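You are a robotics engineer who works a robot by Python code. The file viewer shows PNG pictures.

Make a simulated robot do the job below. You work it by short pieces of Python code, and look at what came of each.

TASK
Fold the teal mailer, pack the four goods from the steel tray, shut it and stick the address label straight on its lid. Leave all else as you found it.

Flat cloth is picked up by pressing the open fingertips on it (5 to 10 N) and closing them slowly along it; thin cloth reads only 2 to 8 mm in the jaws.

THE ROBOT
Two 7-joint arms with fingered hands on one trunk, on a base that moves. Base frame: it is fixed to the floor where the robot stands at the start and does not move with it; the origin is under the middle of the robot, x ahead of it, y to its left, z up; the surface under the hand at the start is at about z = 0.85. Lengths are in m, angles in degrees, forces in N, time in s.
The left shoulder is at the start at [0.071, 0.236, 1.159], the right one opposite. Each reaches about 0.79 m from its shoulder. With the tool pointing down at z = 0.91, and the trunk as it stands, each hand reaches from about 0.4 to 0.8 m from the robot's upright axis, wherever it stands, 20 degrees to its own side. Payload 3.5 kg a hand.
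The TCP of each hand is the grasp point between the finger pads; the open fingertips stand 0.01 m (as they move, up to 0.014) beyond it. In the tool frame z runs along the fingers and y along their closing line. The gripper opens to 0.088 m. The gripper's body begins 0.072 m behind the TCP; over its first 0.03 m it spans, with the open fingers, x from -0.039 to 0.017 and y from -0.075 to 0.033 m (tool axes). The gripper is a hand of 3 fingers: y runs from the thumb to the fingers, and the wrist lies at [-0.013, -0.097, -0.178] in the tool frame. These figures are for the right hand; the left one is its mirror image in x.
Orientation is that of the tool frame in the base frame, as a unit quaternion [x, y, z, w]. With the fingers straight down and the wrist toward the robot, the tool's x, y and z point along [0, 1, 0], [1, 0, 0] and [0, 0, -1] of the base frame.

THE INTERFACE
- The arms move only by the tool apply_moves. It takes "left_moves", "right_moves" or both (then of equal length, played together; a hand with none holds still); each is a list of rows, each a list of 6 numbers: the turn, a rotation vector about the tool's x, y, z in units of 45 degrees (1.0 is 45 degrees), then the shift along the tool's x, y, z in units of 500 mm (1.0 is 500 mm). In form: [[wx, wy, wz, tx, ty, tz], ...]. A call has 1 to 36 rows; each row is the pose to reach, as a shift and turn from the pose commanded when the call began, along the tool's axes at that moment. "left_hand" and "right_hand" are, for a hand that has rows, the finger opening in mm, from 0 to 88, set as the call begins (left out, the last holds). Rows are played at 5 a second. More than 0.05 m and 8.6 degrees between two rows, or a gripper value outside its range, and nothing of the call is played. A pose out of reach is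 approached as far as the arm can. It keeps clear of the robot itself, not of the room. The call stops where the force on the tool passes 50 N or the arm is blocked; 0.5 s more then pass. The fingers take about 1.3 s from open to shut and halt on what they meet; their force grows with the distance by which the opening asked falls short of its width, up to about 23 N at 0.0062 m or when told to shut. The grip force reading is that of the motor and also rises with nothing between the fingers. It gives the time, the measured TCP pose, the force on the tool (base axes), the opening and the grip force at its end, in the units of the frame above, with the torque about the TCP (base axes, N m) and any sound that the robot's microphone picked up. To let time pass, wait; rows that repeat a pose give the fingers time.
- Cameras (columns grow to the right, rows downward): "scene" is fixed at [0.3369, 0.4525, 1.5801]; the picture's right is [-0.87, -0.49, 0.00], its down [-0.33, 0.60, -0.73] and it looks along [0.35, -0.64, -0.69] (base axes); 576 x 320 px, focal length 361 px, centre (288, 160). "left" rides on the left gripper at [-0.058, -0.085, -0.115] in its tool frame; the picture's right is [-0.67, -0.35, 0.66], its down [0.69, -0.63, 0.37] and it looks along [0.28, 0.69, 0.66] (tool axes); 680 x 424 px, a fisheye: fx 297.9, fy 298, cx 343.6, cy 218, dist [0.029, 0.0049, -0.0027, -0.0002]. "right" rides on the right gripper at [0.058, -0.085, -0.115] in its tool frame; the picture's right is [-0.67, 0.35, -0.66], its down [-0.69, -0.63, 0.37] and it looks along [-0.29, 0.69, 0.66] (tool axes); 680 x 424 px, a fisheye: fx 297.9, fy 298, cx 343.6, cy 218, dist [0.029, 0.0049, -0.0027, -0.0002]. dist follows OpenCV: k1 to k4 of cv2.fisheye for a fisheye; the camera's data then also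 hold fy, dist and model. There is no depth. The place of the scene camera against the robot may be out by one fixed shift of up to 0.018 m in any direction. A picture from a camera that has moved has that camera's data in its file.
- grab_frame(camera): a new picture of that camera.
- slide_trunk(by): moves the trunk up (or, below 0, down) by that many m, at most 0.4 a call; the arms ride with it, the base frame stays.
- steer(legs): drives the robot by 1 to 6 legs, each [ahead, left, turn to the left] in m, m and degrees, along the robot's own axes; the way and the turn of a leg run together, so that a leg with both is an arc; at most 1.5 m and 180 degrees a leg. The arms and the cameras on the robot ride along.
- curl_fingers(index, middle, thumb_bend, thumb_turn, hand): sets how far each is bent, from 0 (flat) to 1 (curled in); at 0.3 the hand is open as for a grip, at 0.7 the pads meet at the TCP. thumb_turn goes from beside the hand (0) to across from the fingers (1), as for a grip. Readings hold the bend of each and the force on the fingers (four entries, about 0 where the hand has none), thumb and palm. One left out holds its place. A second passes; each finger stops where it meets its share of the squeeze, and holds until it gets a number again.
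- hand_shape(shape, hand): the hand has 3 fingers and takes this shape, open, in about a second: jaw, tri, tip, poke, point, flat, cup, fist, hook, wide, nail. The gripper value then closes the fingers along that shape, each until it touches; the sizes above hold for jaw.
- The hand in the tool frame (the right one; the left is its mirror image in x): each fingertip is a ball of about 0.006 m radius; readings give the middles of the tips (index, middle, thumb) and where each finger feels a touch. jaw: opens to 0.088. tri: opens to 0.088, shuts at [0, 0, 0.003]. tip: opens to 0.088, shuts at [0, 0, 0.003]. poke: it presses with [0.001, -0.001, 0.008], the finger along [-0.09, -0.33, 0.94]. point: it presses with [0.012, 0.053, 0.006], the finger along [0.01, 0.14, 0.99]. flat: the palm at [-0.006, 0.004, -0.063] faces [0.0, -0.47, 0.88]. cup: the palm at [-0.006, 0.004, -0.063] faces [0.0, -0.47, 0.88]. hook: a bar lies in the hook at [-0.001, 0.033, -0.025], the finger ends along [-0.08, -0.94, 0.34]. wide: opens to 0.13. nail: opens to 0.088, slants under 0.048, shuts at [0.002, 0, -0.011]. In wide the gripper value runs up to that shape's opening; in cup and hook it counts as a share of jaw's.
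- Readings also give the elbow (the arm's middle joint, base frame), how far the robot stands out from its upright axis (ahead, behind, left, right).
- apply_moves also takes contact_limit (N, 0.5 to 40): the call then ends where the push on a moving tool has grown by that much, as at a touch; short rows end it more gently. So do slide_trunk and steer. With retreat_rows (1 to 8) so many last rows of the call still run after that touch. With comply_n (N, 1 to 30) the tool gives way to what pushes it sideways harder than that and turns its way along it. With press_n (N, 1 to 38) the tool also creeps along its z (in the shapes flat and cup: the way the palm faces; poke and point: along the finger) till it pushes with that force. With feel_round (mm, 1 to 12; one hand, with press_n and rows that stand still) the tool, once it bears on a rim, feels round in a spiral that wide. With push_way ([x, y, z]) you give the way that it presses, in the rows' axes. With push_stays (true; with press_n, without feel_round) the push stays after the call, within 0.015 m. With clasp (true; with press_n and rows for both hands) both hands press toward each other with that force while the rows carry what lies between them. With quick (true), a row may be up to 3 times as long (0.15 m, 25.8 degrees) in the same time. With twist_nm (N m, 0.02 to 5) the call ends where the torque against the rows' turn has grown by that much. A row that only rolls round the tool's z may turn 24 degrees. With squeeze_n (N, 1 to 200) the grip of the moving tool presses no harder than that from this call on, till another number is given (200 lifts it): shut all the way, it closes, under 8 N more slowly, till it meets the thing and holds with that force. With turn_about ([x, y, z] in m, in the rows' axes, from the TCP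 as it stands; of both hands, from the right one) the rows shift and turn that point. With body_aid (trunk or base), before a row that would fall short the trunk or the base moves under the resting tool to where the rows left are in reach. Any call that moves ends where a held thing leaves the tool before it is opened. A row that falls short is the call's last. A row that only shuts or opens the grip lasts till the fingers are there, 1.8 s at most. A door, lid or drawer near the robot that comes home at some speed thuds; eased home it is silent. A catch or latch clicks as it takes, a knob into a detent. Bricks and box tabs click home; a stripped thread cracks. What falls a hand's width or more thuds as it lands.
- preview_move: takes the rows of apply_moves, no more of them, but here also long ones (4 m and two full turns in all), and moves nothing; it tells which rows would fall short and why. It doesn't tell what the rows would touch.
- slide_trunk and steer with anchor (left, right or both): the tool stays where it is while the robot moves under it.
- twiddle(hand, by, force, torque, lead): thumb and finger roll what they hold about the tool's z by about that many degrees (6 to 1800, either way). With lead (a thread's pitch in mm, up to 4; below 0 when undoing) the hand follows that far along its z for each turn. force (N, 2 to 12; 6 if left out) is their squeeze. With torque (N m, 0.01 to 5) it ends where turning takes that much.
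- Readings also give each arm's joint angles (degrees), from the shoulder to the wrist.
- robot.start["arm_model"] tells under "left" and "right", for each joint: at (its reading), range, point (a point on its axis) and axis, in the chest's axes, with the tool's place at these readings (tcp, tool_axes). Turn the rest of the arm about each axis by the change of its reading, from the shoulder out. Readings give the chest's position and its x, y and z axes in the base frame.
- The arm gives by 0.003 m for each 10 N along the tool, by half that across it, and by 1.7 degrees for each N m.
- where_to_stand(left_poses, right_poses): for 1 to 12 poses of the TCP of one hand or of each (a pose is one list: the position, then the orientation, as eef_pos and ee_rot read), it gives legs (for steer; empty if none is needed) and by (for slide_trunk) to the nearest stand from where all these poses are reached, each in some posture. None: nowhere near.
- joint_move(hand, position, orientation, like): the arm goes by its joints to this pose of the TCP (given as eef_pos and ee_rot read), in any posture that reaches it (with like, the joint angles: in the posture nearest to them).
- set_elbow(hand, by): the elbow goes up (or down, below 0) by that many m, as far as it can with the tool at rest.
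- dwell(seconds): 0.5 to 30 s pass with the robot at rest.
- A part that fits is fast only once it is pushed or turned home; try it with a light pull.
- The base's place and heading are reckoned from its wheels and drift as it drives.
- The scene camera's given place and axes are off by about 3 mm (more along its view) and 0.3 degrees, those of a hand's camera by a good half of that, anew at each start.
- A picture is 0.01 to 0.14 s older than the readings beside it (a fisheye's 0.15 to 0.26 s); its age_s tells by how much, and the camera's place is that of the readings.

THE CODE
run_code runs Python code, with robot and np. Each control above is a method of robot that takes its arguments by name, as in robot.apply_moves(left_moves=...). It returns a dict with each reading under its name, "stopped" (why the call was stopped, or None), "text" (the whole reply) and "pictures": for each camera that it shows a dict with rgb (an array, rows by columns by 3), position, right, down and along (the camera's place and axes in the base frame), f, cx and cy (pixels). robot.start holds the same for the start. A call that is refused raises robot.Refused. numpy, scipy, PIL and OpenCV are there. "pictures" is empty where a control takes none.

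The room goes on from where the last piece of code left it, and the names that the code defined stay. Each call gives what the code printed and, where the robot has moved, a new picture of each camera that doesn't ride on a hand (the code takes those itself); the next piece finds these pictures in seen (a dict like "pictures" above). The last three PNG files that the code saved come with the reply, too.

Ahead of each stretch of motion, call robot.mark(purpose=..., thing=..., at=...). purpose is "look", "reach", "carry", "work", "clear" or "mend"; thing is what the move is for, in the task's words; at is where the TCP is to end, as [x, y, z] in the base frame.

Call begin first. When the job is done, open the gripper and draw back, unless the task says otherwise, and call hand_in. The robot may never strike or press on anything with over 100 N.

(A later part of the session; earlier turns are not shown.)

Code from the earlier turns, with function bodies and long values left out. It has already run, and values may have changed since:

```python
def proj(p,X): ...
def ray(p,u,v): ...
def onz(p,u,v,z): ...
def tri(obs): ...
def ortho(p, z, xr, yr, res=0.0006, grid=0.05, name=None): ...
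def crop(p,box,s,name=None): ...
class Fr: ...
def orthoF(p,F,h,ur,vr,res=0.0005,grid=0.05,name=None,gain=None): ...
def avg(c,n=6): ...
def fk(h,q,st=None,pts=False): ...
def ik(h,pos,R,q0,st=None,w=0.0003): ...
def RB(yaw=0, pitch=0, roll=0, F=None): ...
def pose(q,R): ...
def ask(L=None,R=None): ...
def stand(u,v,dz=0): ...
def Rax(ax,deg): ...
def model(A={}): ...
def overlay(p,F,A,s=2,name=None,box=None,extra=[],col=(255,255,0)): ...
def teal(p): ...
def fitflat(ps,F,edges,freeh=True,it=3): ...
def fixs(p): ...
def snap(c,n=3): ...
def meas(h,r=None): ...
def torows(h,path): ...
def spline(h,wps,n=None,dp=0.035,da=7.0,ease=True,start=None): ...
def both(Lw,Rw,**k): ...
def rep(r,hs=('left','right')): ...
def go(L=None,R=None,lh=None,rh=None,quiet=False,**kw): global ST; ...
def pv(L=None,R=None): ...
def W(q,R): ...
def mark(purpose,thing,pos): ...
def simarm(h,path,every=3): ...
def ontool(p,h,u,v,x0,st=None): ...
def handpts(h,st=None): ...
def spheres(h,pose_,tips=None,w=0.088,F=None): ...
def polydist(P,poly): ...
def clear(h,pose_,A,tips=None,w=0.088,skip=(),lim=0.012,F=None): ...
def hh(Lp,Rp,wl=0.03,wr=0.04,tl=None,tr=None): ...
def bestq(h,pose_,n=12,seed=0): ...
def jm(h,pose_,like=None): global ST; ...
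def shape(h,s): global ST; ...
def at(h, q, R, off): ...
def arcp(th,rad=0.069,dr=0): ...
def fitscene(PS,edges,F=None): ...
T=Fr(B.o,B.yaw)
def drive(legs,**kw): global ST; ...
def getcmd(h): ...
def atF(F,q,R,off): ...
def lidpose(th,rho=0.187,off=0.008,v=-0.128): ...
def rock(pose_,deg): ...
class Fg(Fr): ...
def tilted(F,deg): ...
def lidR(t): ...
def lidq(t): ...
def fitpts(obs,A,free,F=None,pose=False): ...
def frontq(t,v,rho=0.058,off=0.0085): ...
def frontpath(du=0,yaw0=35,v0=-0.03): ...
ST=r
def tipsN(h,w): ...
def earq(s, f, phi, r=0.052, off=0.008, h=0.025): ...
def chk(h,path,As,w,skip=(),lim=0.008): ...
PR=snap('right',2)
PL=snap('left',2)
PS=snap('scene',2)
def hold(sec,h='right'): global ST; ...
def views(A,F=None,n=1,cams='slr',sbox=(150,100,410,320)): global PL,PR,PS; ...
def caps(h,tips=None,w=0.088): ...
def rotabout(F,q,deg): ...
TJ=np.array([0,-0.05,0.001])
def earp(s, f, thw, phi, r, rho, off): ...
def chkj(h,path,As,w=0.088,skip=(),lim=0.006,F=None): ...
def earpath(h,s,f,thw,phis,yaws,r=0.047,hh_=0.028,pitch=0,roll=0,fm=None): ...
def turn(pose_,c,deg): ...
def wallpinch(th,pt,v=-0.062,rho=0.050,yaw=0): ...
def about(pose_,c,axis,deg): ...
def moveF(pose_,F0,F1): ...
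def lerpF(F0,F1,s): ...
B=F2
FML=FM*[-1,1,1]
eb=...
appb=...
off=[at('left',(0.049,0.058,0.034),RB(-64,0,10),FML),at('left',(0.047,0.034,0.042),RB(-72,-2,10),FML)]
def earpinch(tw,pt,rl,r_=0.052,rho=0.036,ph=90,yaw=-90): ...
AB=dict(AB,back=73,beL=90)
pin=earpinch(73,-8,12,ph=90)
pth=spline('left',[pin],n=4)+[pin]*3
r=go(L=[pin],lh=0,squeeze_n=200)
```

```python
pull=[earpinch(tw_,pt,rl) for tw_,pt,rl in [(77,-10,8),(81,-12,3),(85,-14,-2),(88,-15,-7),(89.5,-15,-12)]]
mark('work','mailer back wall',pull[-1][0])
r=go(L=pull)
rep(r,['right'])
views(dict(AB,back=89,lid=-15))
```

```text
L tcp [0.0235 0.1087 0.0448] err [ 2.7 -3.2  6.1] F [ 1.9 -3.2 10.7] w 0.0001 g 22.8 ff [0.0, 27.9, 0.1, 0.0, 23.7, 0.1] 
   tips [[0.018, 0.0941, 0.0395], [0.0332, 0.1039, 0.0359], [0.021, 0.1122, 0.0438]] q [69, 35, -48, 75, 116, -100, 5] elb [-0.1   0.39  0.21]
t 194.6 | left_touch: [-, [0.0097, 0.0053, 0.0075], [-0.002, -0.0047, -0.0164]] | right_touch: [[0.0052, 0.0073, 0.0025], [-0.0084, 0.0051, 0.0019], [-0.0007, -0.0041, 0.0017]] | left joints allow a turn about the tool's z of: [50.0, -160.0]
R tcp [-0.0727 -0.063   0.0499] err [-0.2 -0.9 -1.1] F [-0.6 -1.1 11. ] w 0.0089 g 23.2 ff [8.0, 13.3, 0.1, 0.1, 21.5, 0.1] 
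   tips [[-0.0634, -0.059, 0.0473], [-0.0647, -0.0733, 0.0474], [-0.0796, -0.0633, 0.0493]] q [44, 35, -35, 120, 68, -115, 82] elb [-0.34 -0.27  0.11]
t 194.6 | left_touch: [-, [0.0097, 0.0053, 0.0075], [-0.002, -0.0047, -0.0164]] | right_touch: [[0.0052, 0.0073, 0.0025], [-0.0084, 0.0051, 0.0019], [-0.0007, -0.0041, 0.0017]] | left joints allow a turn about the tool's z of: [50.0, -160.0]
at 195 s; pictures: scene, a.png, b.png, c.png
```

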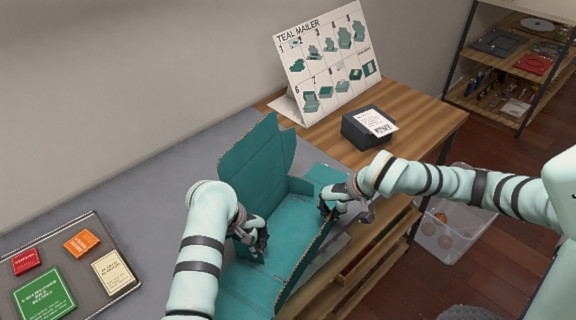

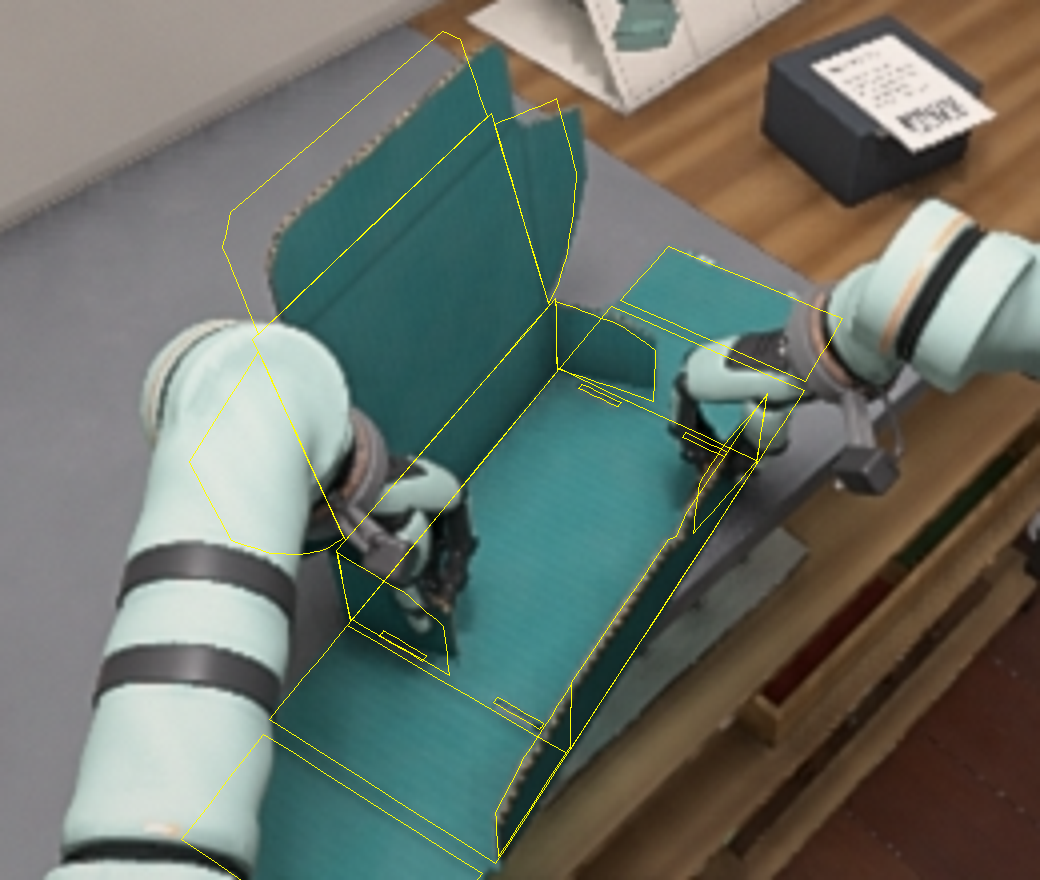

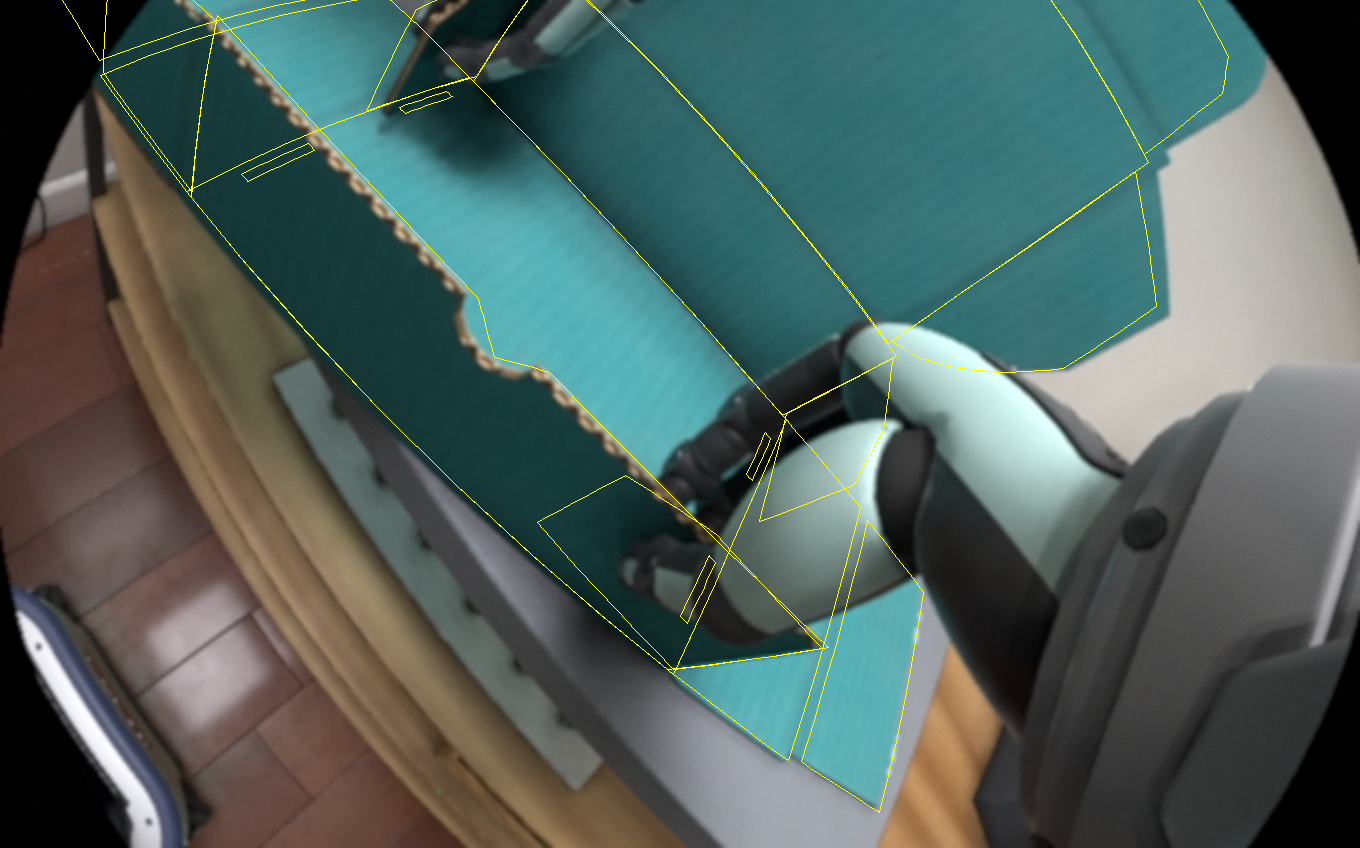

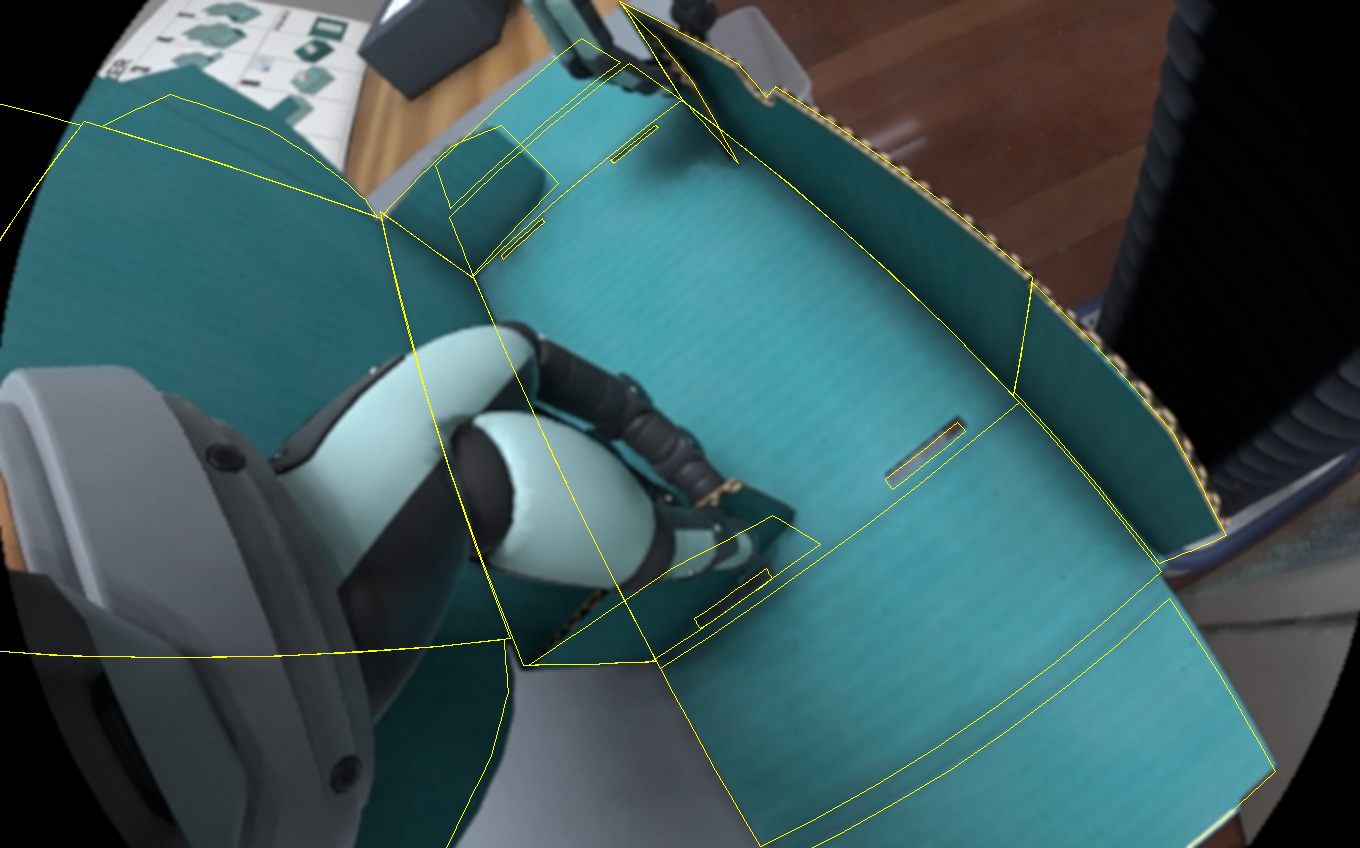

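```python
unroll=[earpinch(tw_,pt,rl) for tw_,pt,rl in [(88,-12,-5),(87,-8,2),(86.5,-4,8)]]
AB=dict(AB,back=83,lid=12,beL=88)
phf=[-14,6,26,46,66,86,106,122,136,148]
ef=earpath('left',1,-1,89,phf,np.interp(phf,[-14,90,148],[-50,-70,-76]),r=0.047,hh_=0.03)
for p_,ph in zip(ef,phf): print(ph,B.l(p_[0]+p_[1]@FML).round(3),B.l(p_[0]+p_[1]@TJ).round(3))
appf=spline('left',[(B.w((-0.012,0.128,0.038)),RB(-88,0,5)),at('left',(-0.028,0.125,0.033),RB(-84,0),FML),at('left',(-0.048,0.19,0.031),RB(-68,0),FML),at('left',(-0.075,0.205,0.03),RB(-58,0),FML),at('left',(-0.1,0.186,0.03),RB(-52,0),FML),ef[0]],start=unroll[-1],ease=False)
print(len(appf)); chkj('left',appf,AB,w=[0.015,0.03,0.045,0.06,0.075]+[0.088]*20,lim=0.008); print('--')
chkj('left',ef,[dict(AB,feL=max(p,0)) for p in phf],lim=0.002)
print([hh(p_,meas('right'),wl=0.088,tr=np.array(ST['right_fingertips'])) for p_ in ef[-3:]])
simarm('left',unroll+appf+ef,3); r=pv(L=unroll+appf+ef)
```

```text
-14 [-0.1    0.155  0.03 ] [-0.166  0.229  0.031]
6 [-0.083  0.161  0.03 ] [-0.144  0.24   0.031]
26 [-0.065  0.16   0.03 ] [-0.12   0.243  0.031]
46 [-0.048  0.153  0.03 ] [-0.097  0.239  0.031]
66 [-0.035  0.139  0.03 ] [-0.078  0.229  0.031]
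86 [-0.028  0.126  0.03 ] [-0.066  0.219  0.031]
106 [-0.026  0.112  0.03 ] [-0.059  0.205  0.031]
122 [-0.027  0.099  0.03 ] [-0.058  0.194  0.031]
136 [-0.031  0.089  0.03 ] [-0.059  0.184  0.031]
148 [-0.037  0.081  0.03 ] [-0.063  0.177  0.031]
9
left 0 {'beL/f1tip': 2}
left 5 {'feL/f0b': 7}
--
left 1 {'feL/f1b': 0, 'feL/f1tip': 2}
left 2 {'feL/f1b': 0, 'feL/f1tip': 2}
left 3 {'feL/f1b': 0, 'feL/f1tip': 2}
left 4 {'feL/f0b': 0, 'feL/f0tip': 2, 'feL/f1b': 0}
left 5 {'feL/f0b': -1, 'feL/f0tip': 1}
left 6 {'feL/f0b': -1, 'feL/f0tip': 1}
left 7 {'feL/f0b': -1, 'feL/f0tip': 0}
left 8 {'feL/f0b': -1, 'feL/f0tip': 0}
left 9 {'feL/f0b': -1, 'feL/f0tip': 0}
[(138, 'f0b', 'f0a'), (128, 'f0b', 'f0a'), (120, 'f0b', 'f0b')]
0 [ 66.  36. -47.  81. 109. -95.   3.] 0.0 0.0 elbow [-0.11  0.41  0.2 ] wrist [0.05 0.17 0.23]
3 [ 52.  43. -40. 103.  94. -82.   1.] 0.0 0.0 elbow [-0.14  0.47  0.16] wrist [-0.02  0.22  0.22]
6 [ 38.  58. -32. 119.  94. -77.  12.] 0.0 0.0 elbow [-0.19  0.56  0.16] wrist [-0.06  0.31  0.21]
9 [ 23.  64. -27. 138.  76. -79.  41.] 0.0 0.0 elbow [-0.25  0.6   0.16] wrist [-0.15  0.33  0.21]
12 [  11.   -2.   -7.  141.   68. -141.   37.] 0.0 0.0 elbow [-0.37  0.34 -0.  ] wrist [-0.19  0.27  0.21]
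15 [  21.    3.    2.  127.   82. -139.   27.] 0.0 0.0 elbow [-0.3   0.36  0.01] wrist [-0.11  0.29  0.21]
18 [  29.    2.    1.  115.   83. -137.   18.] 0.0 0.0 elbow [-0.27  0.34  0.03] wrist [-0.06  0.25  0.21]
21 [  31.   -0.   -1.  113.   82. -136.   16.] 0.0 0.0 elbow [-0.26  0.32  0.03] wrist [-0.06  0.23  0.21]
preview: every row is in reach
left fingertips at the last pose, as now bent (base frame): [[0.533, 0.131, 0.883], [0.547, 0.142, 0.879], [0.532, 0.149, 0.882]]
at 195 s; pictures: scene
```

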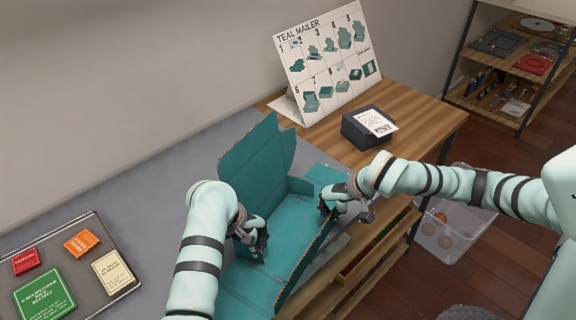

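```python
ef=earpath('left',1,-1,89,phf,np.interp(phf,[-14,90,148],[-76,-80,-80]),r=0.047,hh_=0.03)
appf=spline('left',[(B.w((0.012,0.114,0.039)),RB(-90,-3,7)),(B.w((-0.016,0.130,0.037)),RB(-88,0,4)),at('left',(-0.028,0.128,0.033),RB(-86,0),FML),at('left',(-0.046,0.19,0.031),RB(-82,0),FML),at('left',(-0.075,0.206,0.03),RB(-79,0),FML),at('left',(-0.1,0.188,0.03),RB(-77,0),FML),ef[0]],start=unroll[-1],ease=False,dp=0.028)
print(len(appf)); chkj('left',appf,AB,w=[0.025,0.04,0.055,0.07]+[0.088]*20,lim=0.008)
simarm('left',unroll+appf+ef,4); r=pv(L=unroll+appf+ef)
if 'every row' in r['text']:
    r=go(L=unroll,quiet=True); print(r['stopped'])
    mark('reach','mailer front left ear',ef[0][0])
    r=go(L=appf,lh=88)
    views(AB)
```

```text
10
left 0 {'beL/f1tip': 7}
0 [ 66.  36. -47.  81. 109. -95.   3.] 0.0 0.0 elbow [-0.11  0.41  0.2 ] wrist [0.05 0.17 0.23]
4 [ 50.  45. -39. 106.  96. -81.   2.] 0.0 0.0 elbow [-0.15  0.48  0.16] wrist [-0.02  0.23  0.21]
8 [ 34.  61. -29. 118. 102. -77.   0.] 0.0 0.0 elbow [-0.21  0.57  0.17] wrist [-0.05  0.34  0.21]
12 [ 32.  58. -33. 132.  86. -79.  24.] 0.0 0.0 elbow [-0.21  0.57  0.15] wrist [-0.13  0.3   0.21]
16 [ 37.  56. -32. 120.  94. -79.  12.] 0.0 0.0 elbow [-0.2   0.55  0.16] wrist [-0.07  0.3   0.21]
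20 [ 46.  47. -37. 111.  92. -81.  13.] 0.0 0.0 elbow [-0.16  0.5   0.15] wrist [-0.04  0.24  0.21]
22 [ 47.  45. -39. 112.  90. -82.  16.] 0.0 0.0 elbow [-0.16  0.49  0.14] wrist [-0.05  0.23  0.21]
preview: every row is in reach
left fingertips at the last pose, as now bent (base frame): [[0.535, 0.132, 0.883], [0.55, 0.142, 0.879], [0.536, 0.15, 0.882]]
None
L tcp [-0.114   0.203   0.0333] err [0.9 1.1 0.8] F [1.  0.5 0.3] w 0.0871 g 0.1 ff [0.9, 0.0, 0.0, 0.1, 0.0, 0.0] 
   tips [[-0.1073, 0.1567, 0.0296], [-0.0929, 0.1572, 0.0292], [-0.1264, 0.2515, 0.0321]] q [33, 59, -33, 133, 86, -80, 24] elb [-0.21  0.57  0.16]
t 198.1 | left_touch: [[-0.013, 0.0381, -0.0268], -, -] | right_touch: [[0.0045, 0.0059, 0.0007], [-0.0076, 0.0064, 0.0025], [0.0005, -0.0041, 0.0009]] | left joints allow a turn about the tool's z of: [270.0, -70.0]
at 198 s; pictures: scene, a.png, b.png, c.png
```

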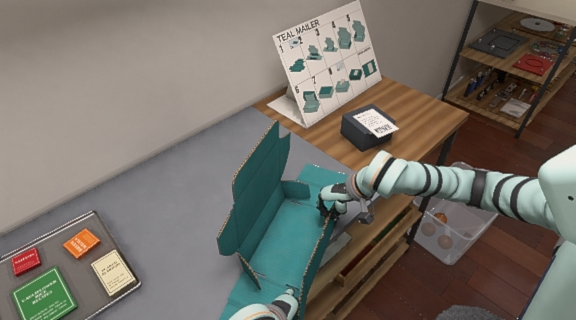

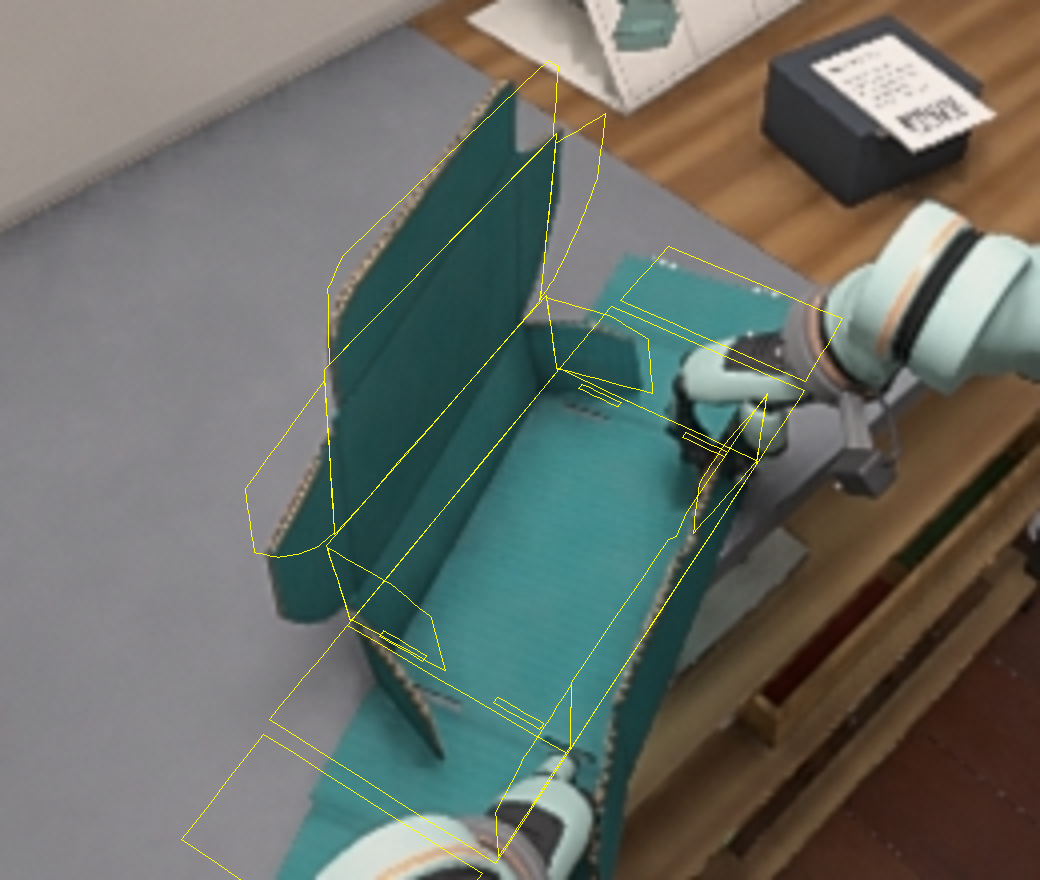

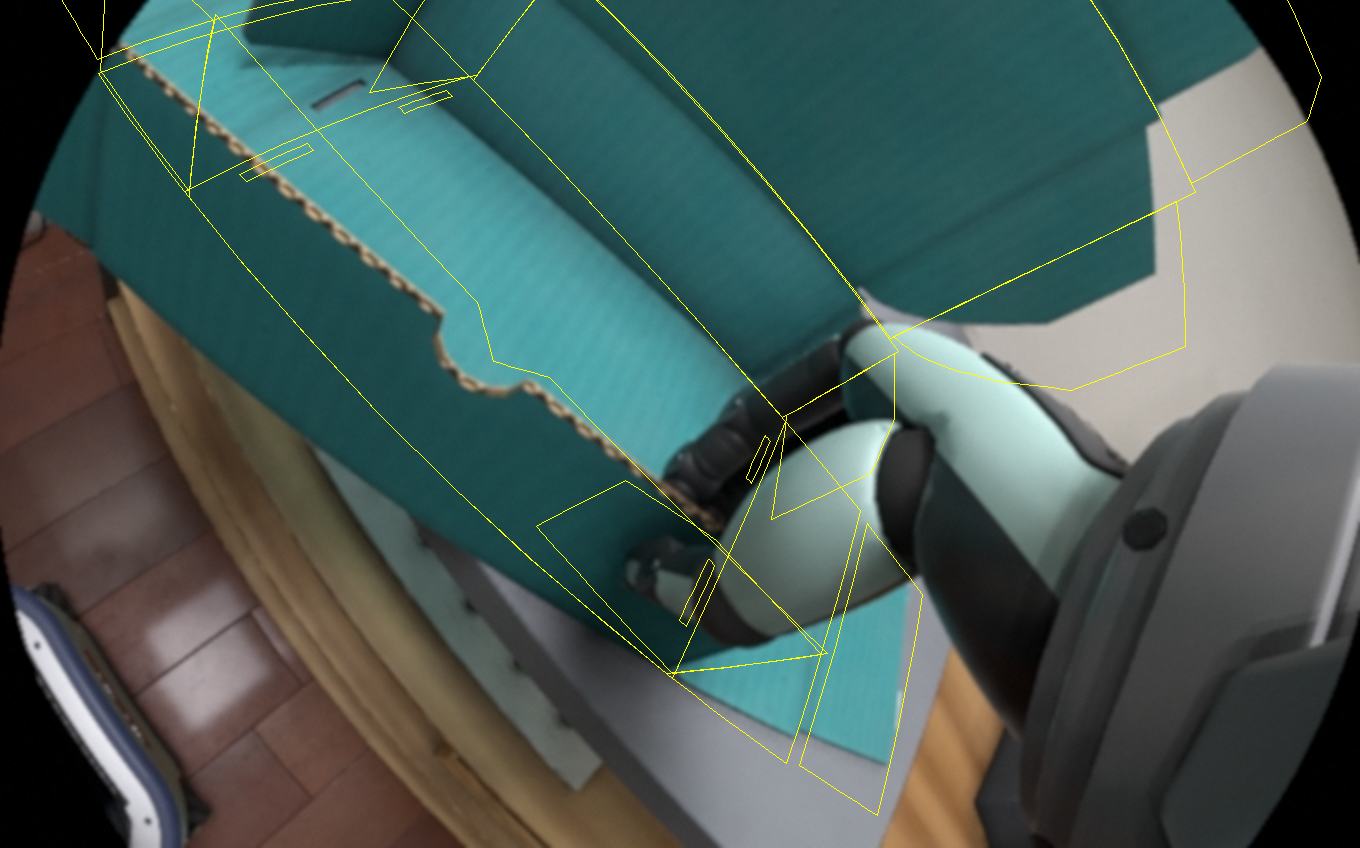

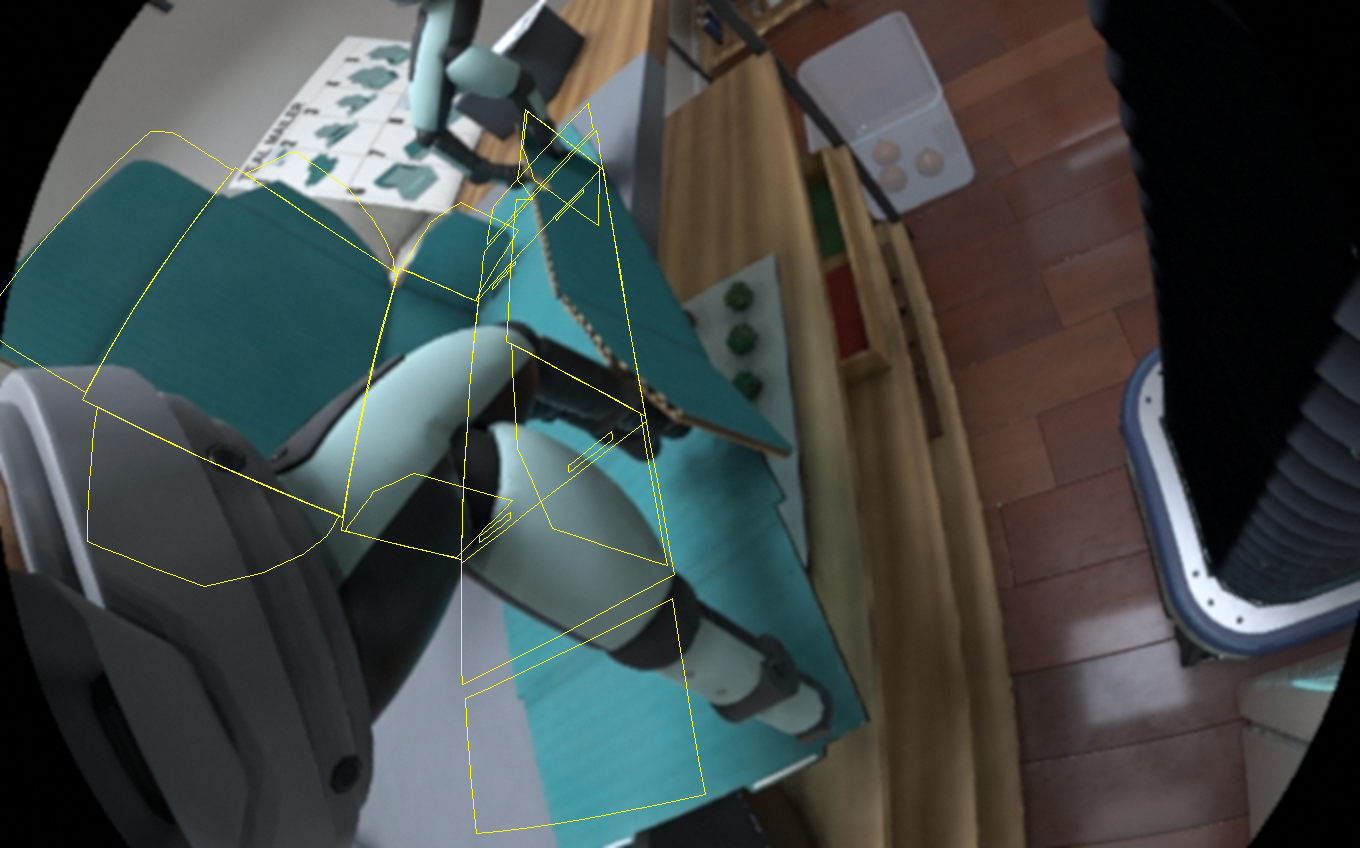

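```python
F0=rotabout(B,(-0.074,-0.062,0),12)
obs=[(PS,'iR',2,150+625/4,100+254/4),(PS,'back',0,150+540/4,100+393/4),(PS,'back',1,150+524/4,100+322/4),(PS,'flR',5,150+562/4,100+127/4),(PS,'flL',5,150+269/4,100+555/4),(PS,'flL',4,150+280/4,100+616/4),
(PS,'beL',1,150+442/4,100+758/4),(PS,'slotL1',3,150+418/4,100+687/4),(PS,'slotR1',3,150+566/4,100+405/4),(PS,'sL',2,150+311/4,100+800/4),
(PR,'front',4,441/2,314/2),(PR,'front',2,527/2,385/2),(PR,'iR',1,886/2,764/2),(PR,'slotL1',0,311/2,107/2),(PR,'flR',5,1156/2,274/2),(PR,'flR',6,1147/2,127/2),(PR,'beL',1,244/2,41/2),
(PL,'iL',1,868/2,720/2),(PL,'sL',1,783/2,500/2),(PL,'feL',1,790/2,452/2),(PL,'sL',2,516/2,697/2),(PL,'front',1,523/2,110/2)]
A2,F2=fitpts(obs,dict(AB,beL=55,feL=-10,front=90),['front','back','lid','beL','feL'],F=F0,pose=True)
B=F2; AB=A2; print(T.l(B.o),B.yaw-T.yaw, 'pinch T',T.l(B.w((-0.074,-0.062,0))),'corner',T.l(B.w((-0.069,0.259,0))))
rep(ST)
views(AB)
```

```text
{'front': np.float64(95.4), 'back': np.float64(80.1), 'lid': np.float64(10.9), 'beL': np.float64(59.0), 'feL': np.float64(-13.6), 'du': np.float64(-3.9), 'dv': np.float64(-2.7), 'dyaw': np.float64(-3.0)} res mm [0. 1. 0. 1. 1. 2. 3. 1. 1. 0. 2. 2. 1. 3. 1. 1. 1. 3. 2. 3. 0. 4. 0. 4.
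 0. 3. 4. 4. 1. 1. 3. 3. 0. 0. 1. 3. 1. 1. 4. 2. 0. 2. 3. 6.]
[-0.13630472 -0.0029188   0.        ] 22.66960153808395 pinch T [-0.18069185 -0.08864967  0.        ] corner [-0.29979684  0.20947782  0.        ]
L tcp [-0.0647  0.2052  0.0333] err [1.1 1.  0.8] F [1.  0.4 0.3] w 0.0871 g 0.1 ff [0.9, 0.0, 0.0, 0.1, 0.0, 0.0] 
   tips [[-0.0654, 0.1584, 0.0296], [-0.0511, 0.1566, 0.0292], [-0.0693, 0.255, 0.0321]] q [33, 59, -33, 133, 86, -80, 24] elb [-0.11  0.58  0.16]
R tcp [-0.0651 -0.0647  0.0492] err [ 0.3 -1.5 -1.8] F [-0.  -3.1 10.4] w 0.0097 g 23.4 ff [7.0, 13.7, 0.0, 0.0, 22.2, 0.0] 
   tips [[-0.0563, -0.0617, 0.0469], [-0.0577, -0.0735, 0.0466], [-0.0723, -0.0648, 0.0486]] q [44, 35, -35, 120, 68, -115, 82] elb [-0.36 -0.23  0.11]
t 198.1 | left_touch: [[-0.013, 0.0381, -0.0268], -, -] | right_touch: [[0.0045, 0.0059, 0.0007], [-0.0076, 0.0064, 0.0025], [0.0005, -0.0041, 0.0009]] | left joints allow a turn about the tool's z of: [270.0, -70.0]
at 198 s; pictures: a.png, b.png, c.png
```

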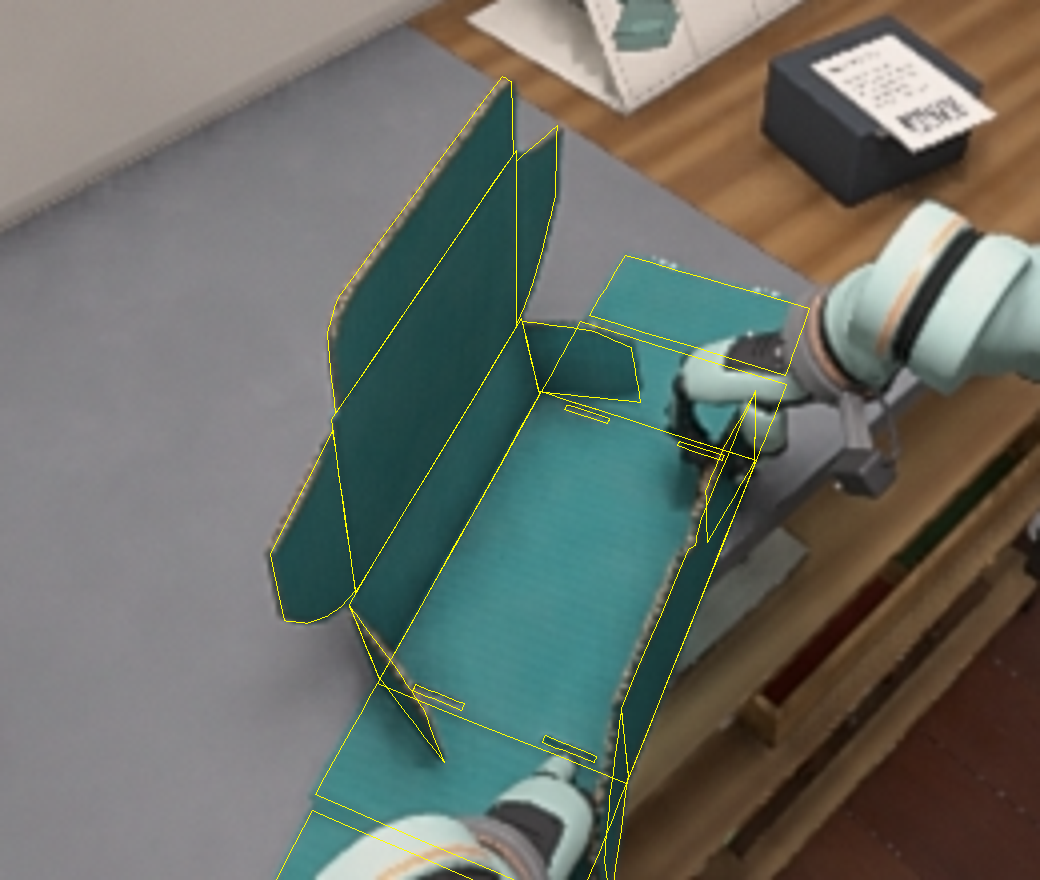

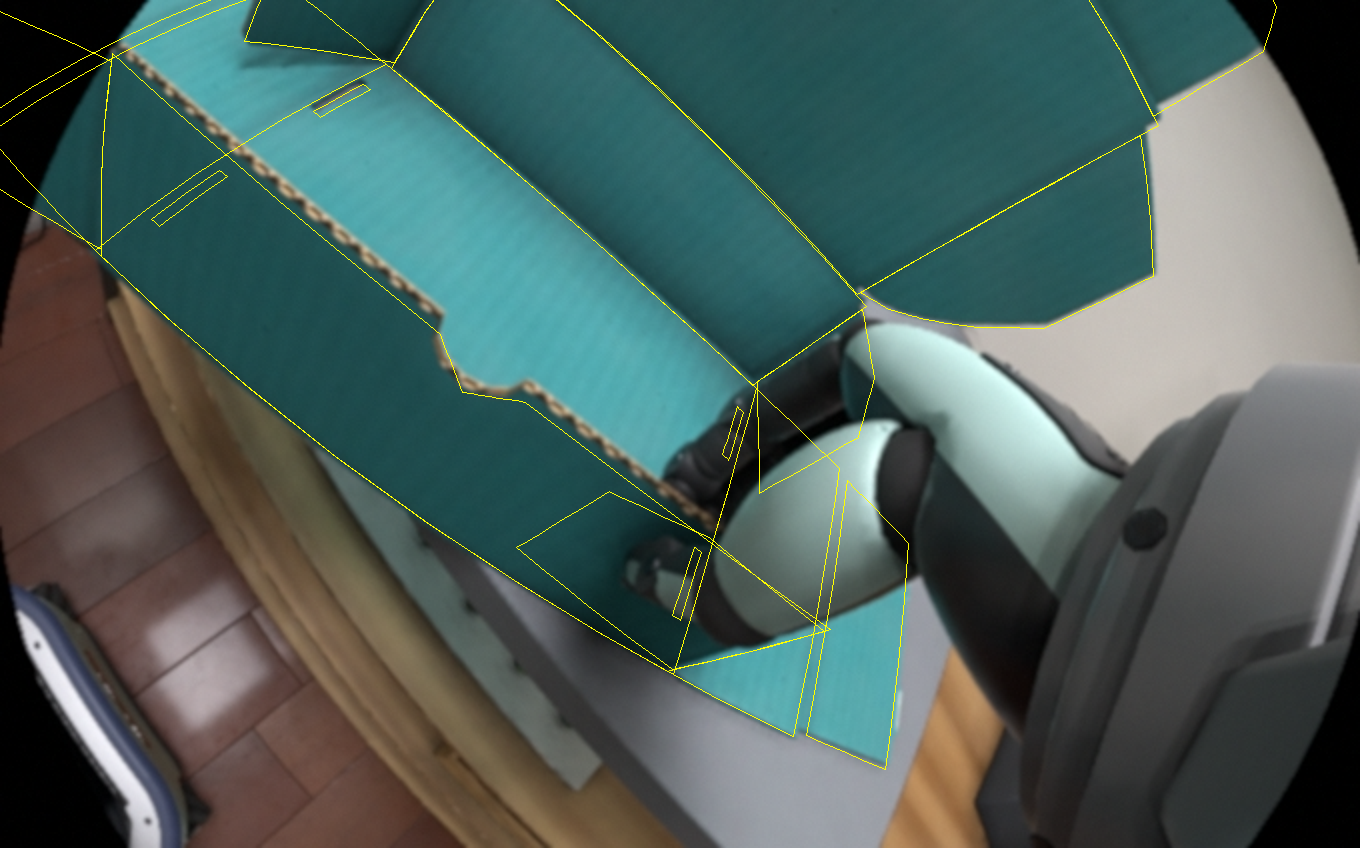

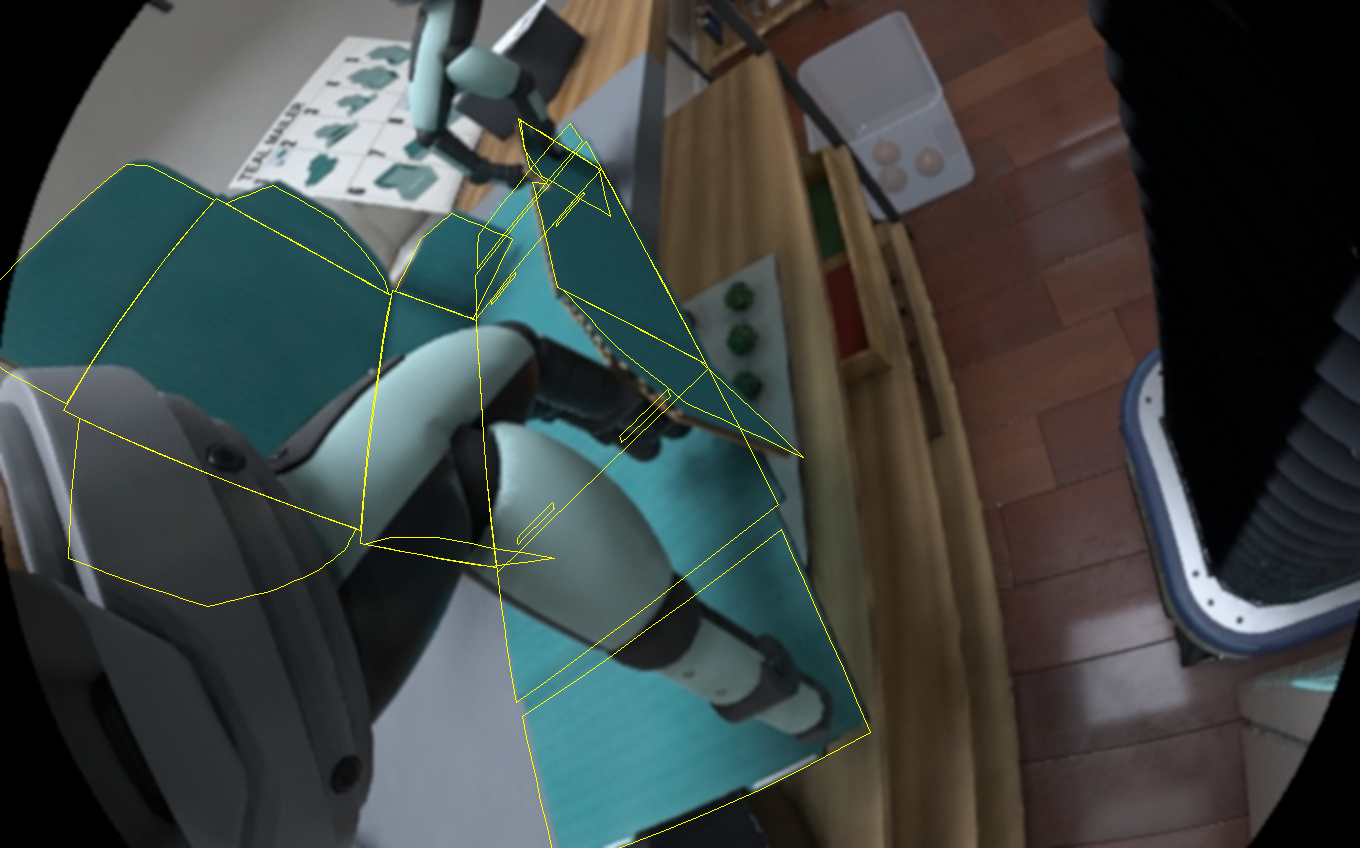

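```python
Rp_=RB(-100,0,0)
over=spline('left',[at('left',(-0.052,0.150,0.055),RB(-92,0),FML),at('left',(-0.066,0.138,0.082),RB(-98,0),FML),at('left',(-0.098,0.122,0.078),RB(-104,0),FML),at('left',(-0.102,0.110,0.045),RB(-104,0),FML),at('left',(-0.094,0.106,0.022),RB(-104,0),FML)],ease=False,dp=0.03)
chkj('left',over,dict(AB,feL=-5),lim=0.005)
cpiv=B.w((-0.074,-0.09,0))
base=at('left',(-0.0885,0.106,0.022),RB(-104,0),FML)
push=[turn(base,cpiv,-a_) for a_ in (1.5,4,6.5,8.7)]
simarm('left',over+push,3); r=pv(L=over+push)
if 'every row' in r['text']:
    mark('mend','mailer blank',push[-1][0])
    r=go(L=over+push)
    Fn=rotabout(B,(-0.074,-0.09,0),-8.5)
    views(dict(AB,front=90,feL=0),F=Fn)
```

```text
left 5 {'feL/thb': 1}
0 [ 37.  59. -32. 129.  96. -81.  17.] 0.0 0.0 elbow [-0.09  0.57  0.17] wrist [-0.04  0.3   0.23]
3 [ 46.  54. -37. 129. 103. -86.  15.] 0.0 0.0 elbow [-0.06  0.53  0.17] wrist [-0.05  0.26  0.25]
6 [ 42.  48. -39. 121.  98. -84.   4.] 0.0 0.0 elbow [-0.08  0.52  0.14] wrist [-0.03  0.24  0.2 ]
9 [ 45.  47. -38. 112. 107. -87.  -8.] 0.0 0.0 elbow [-0.07  0.51  0.15] wrist [0.01 0.24 0.2 ]
preview: every row is in reach
left fingertips at the last pose, as now bent (base frame): [[0.485, 0.129, 0.873], [0.498, 0.124, 0.874], [0.518, 0.223, 0.876]]
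L tcp [-0.0427  0.1515  0.0255] err [-1.3 -0.8  1. ] F [-1.3  0.1  0.4] w 0.0878 g 0.0 ff [0.0, 1.0, 0.0, 0.0, 0.1, 0.1] 
   tips [[-0.0661, 0.1084, 0.0237], [-0.0534, 0.1022, 0.0215], [-0.0236, 0.1977, 0.0241]] q [46, 49, -40, 113, 108, -85, -9] elb [-0.07  0.51  0.15]
t 200.8 | left_touch: [-, [0.0128, 0.0488, 0.0041], -] | right_touch: [[0.0041, 0.0058, 0.0022], [-0.0097, 0.0045, 0.0017], [0.0009, -0.0038, 0.0002]] | left joints allow a turn about the tool's z of: [230.0, -100.0]
at 201 s; pictures: scene, a.png, b.png, c.png
```

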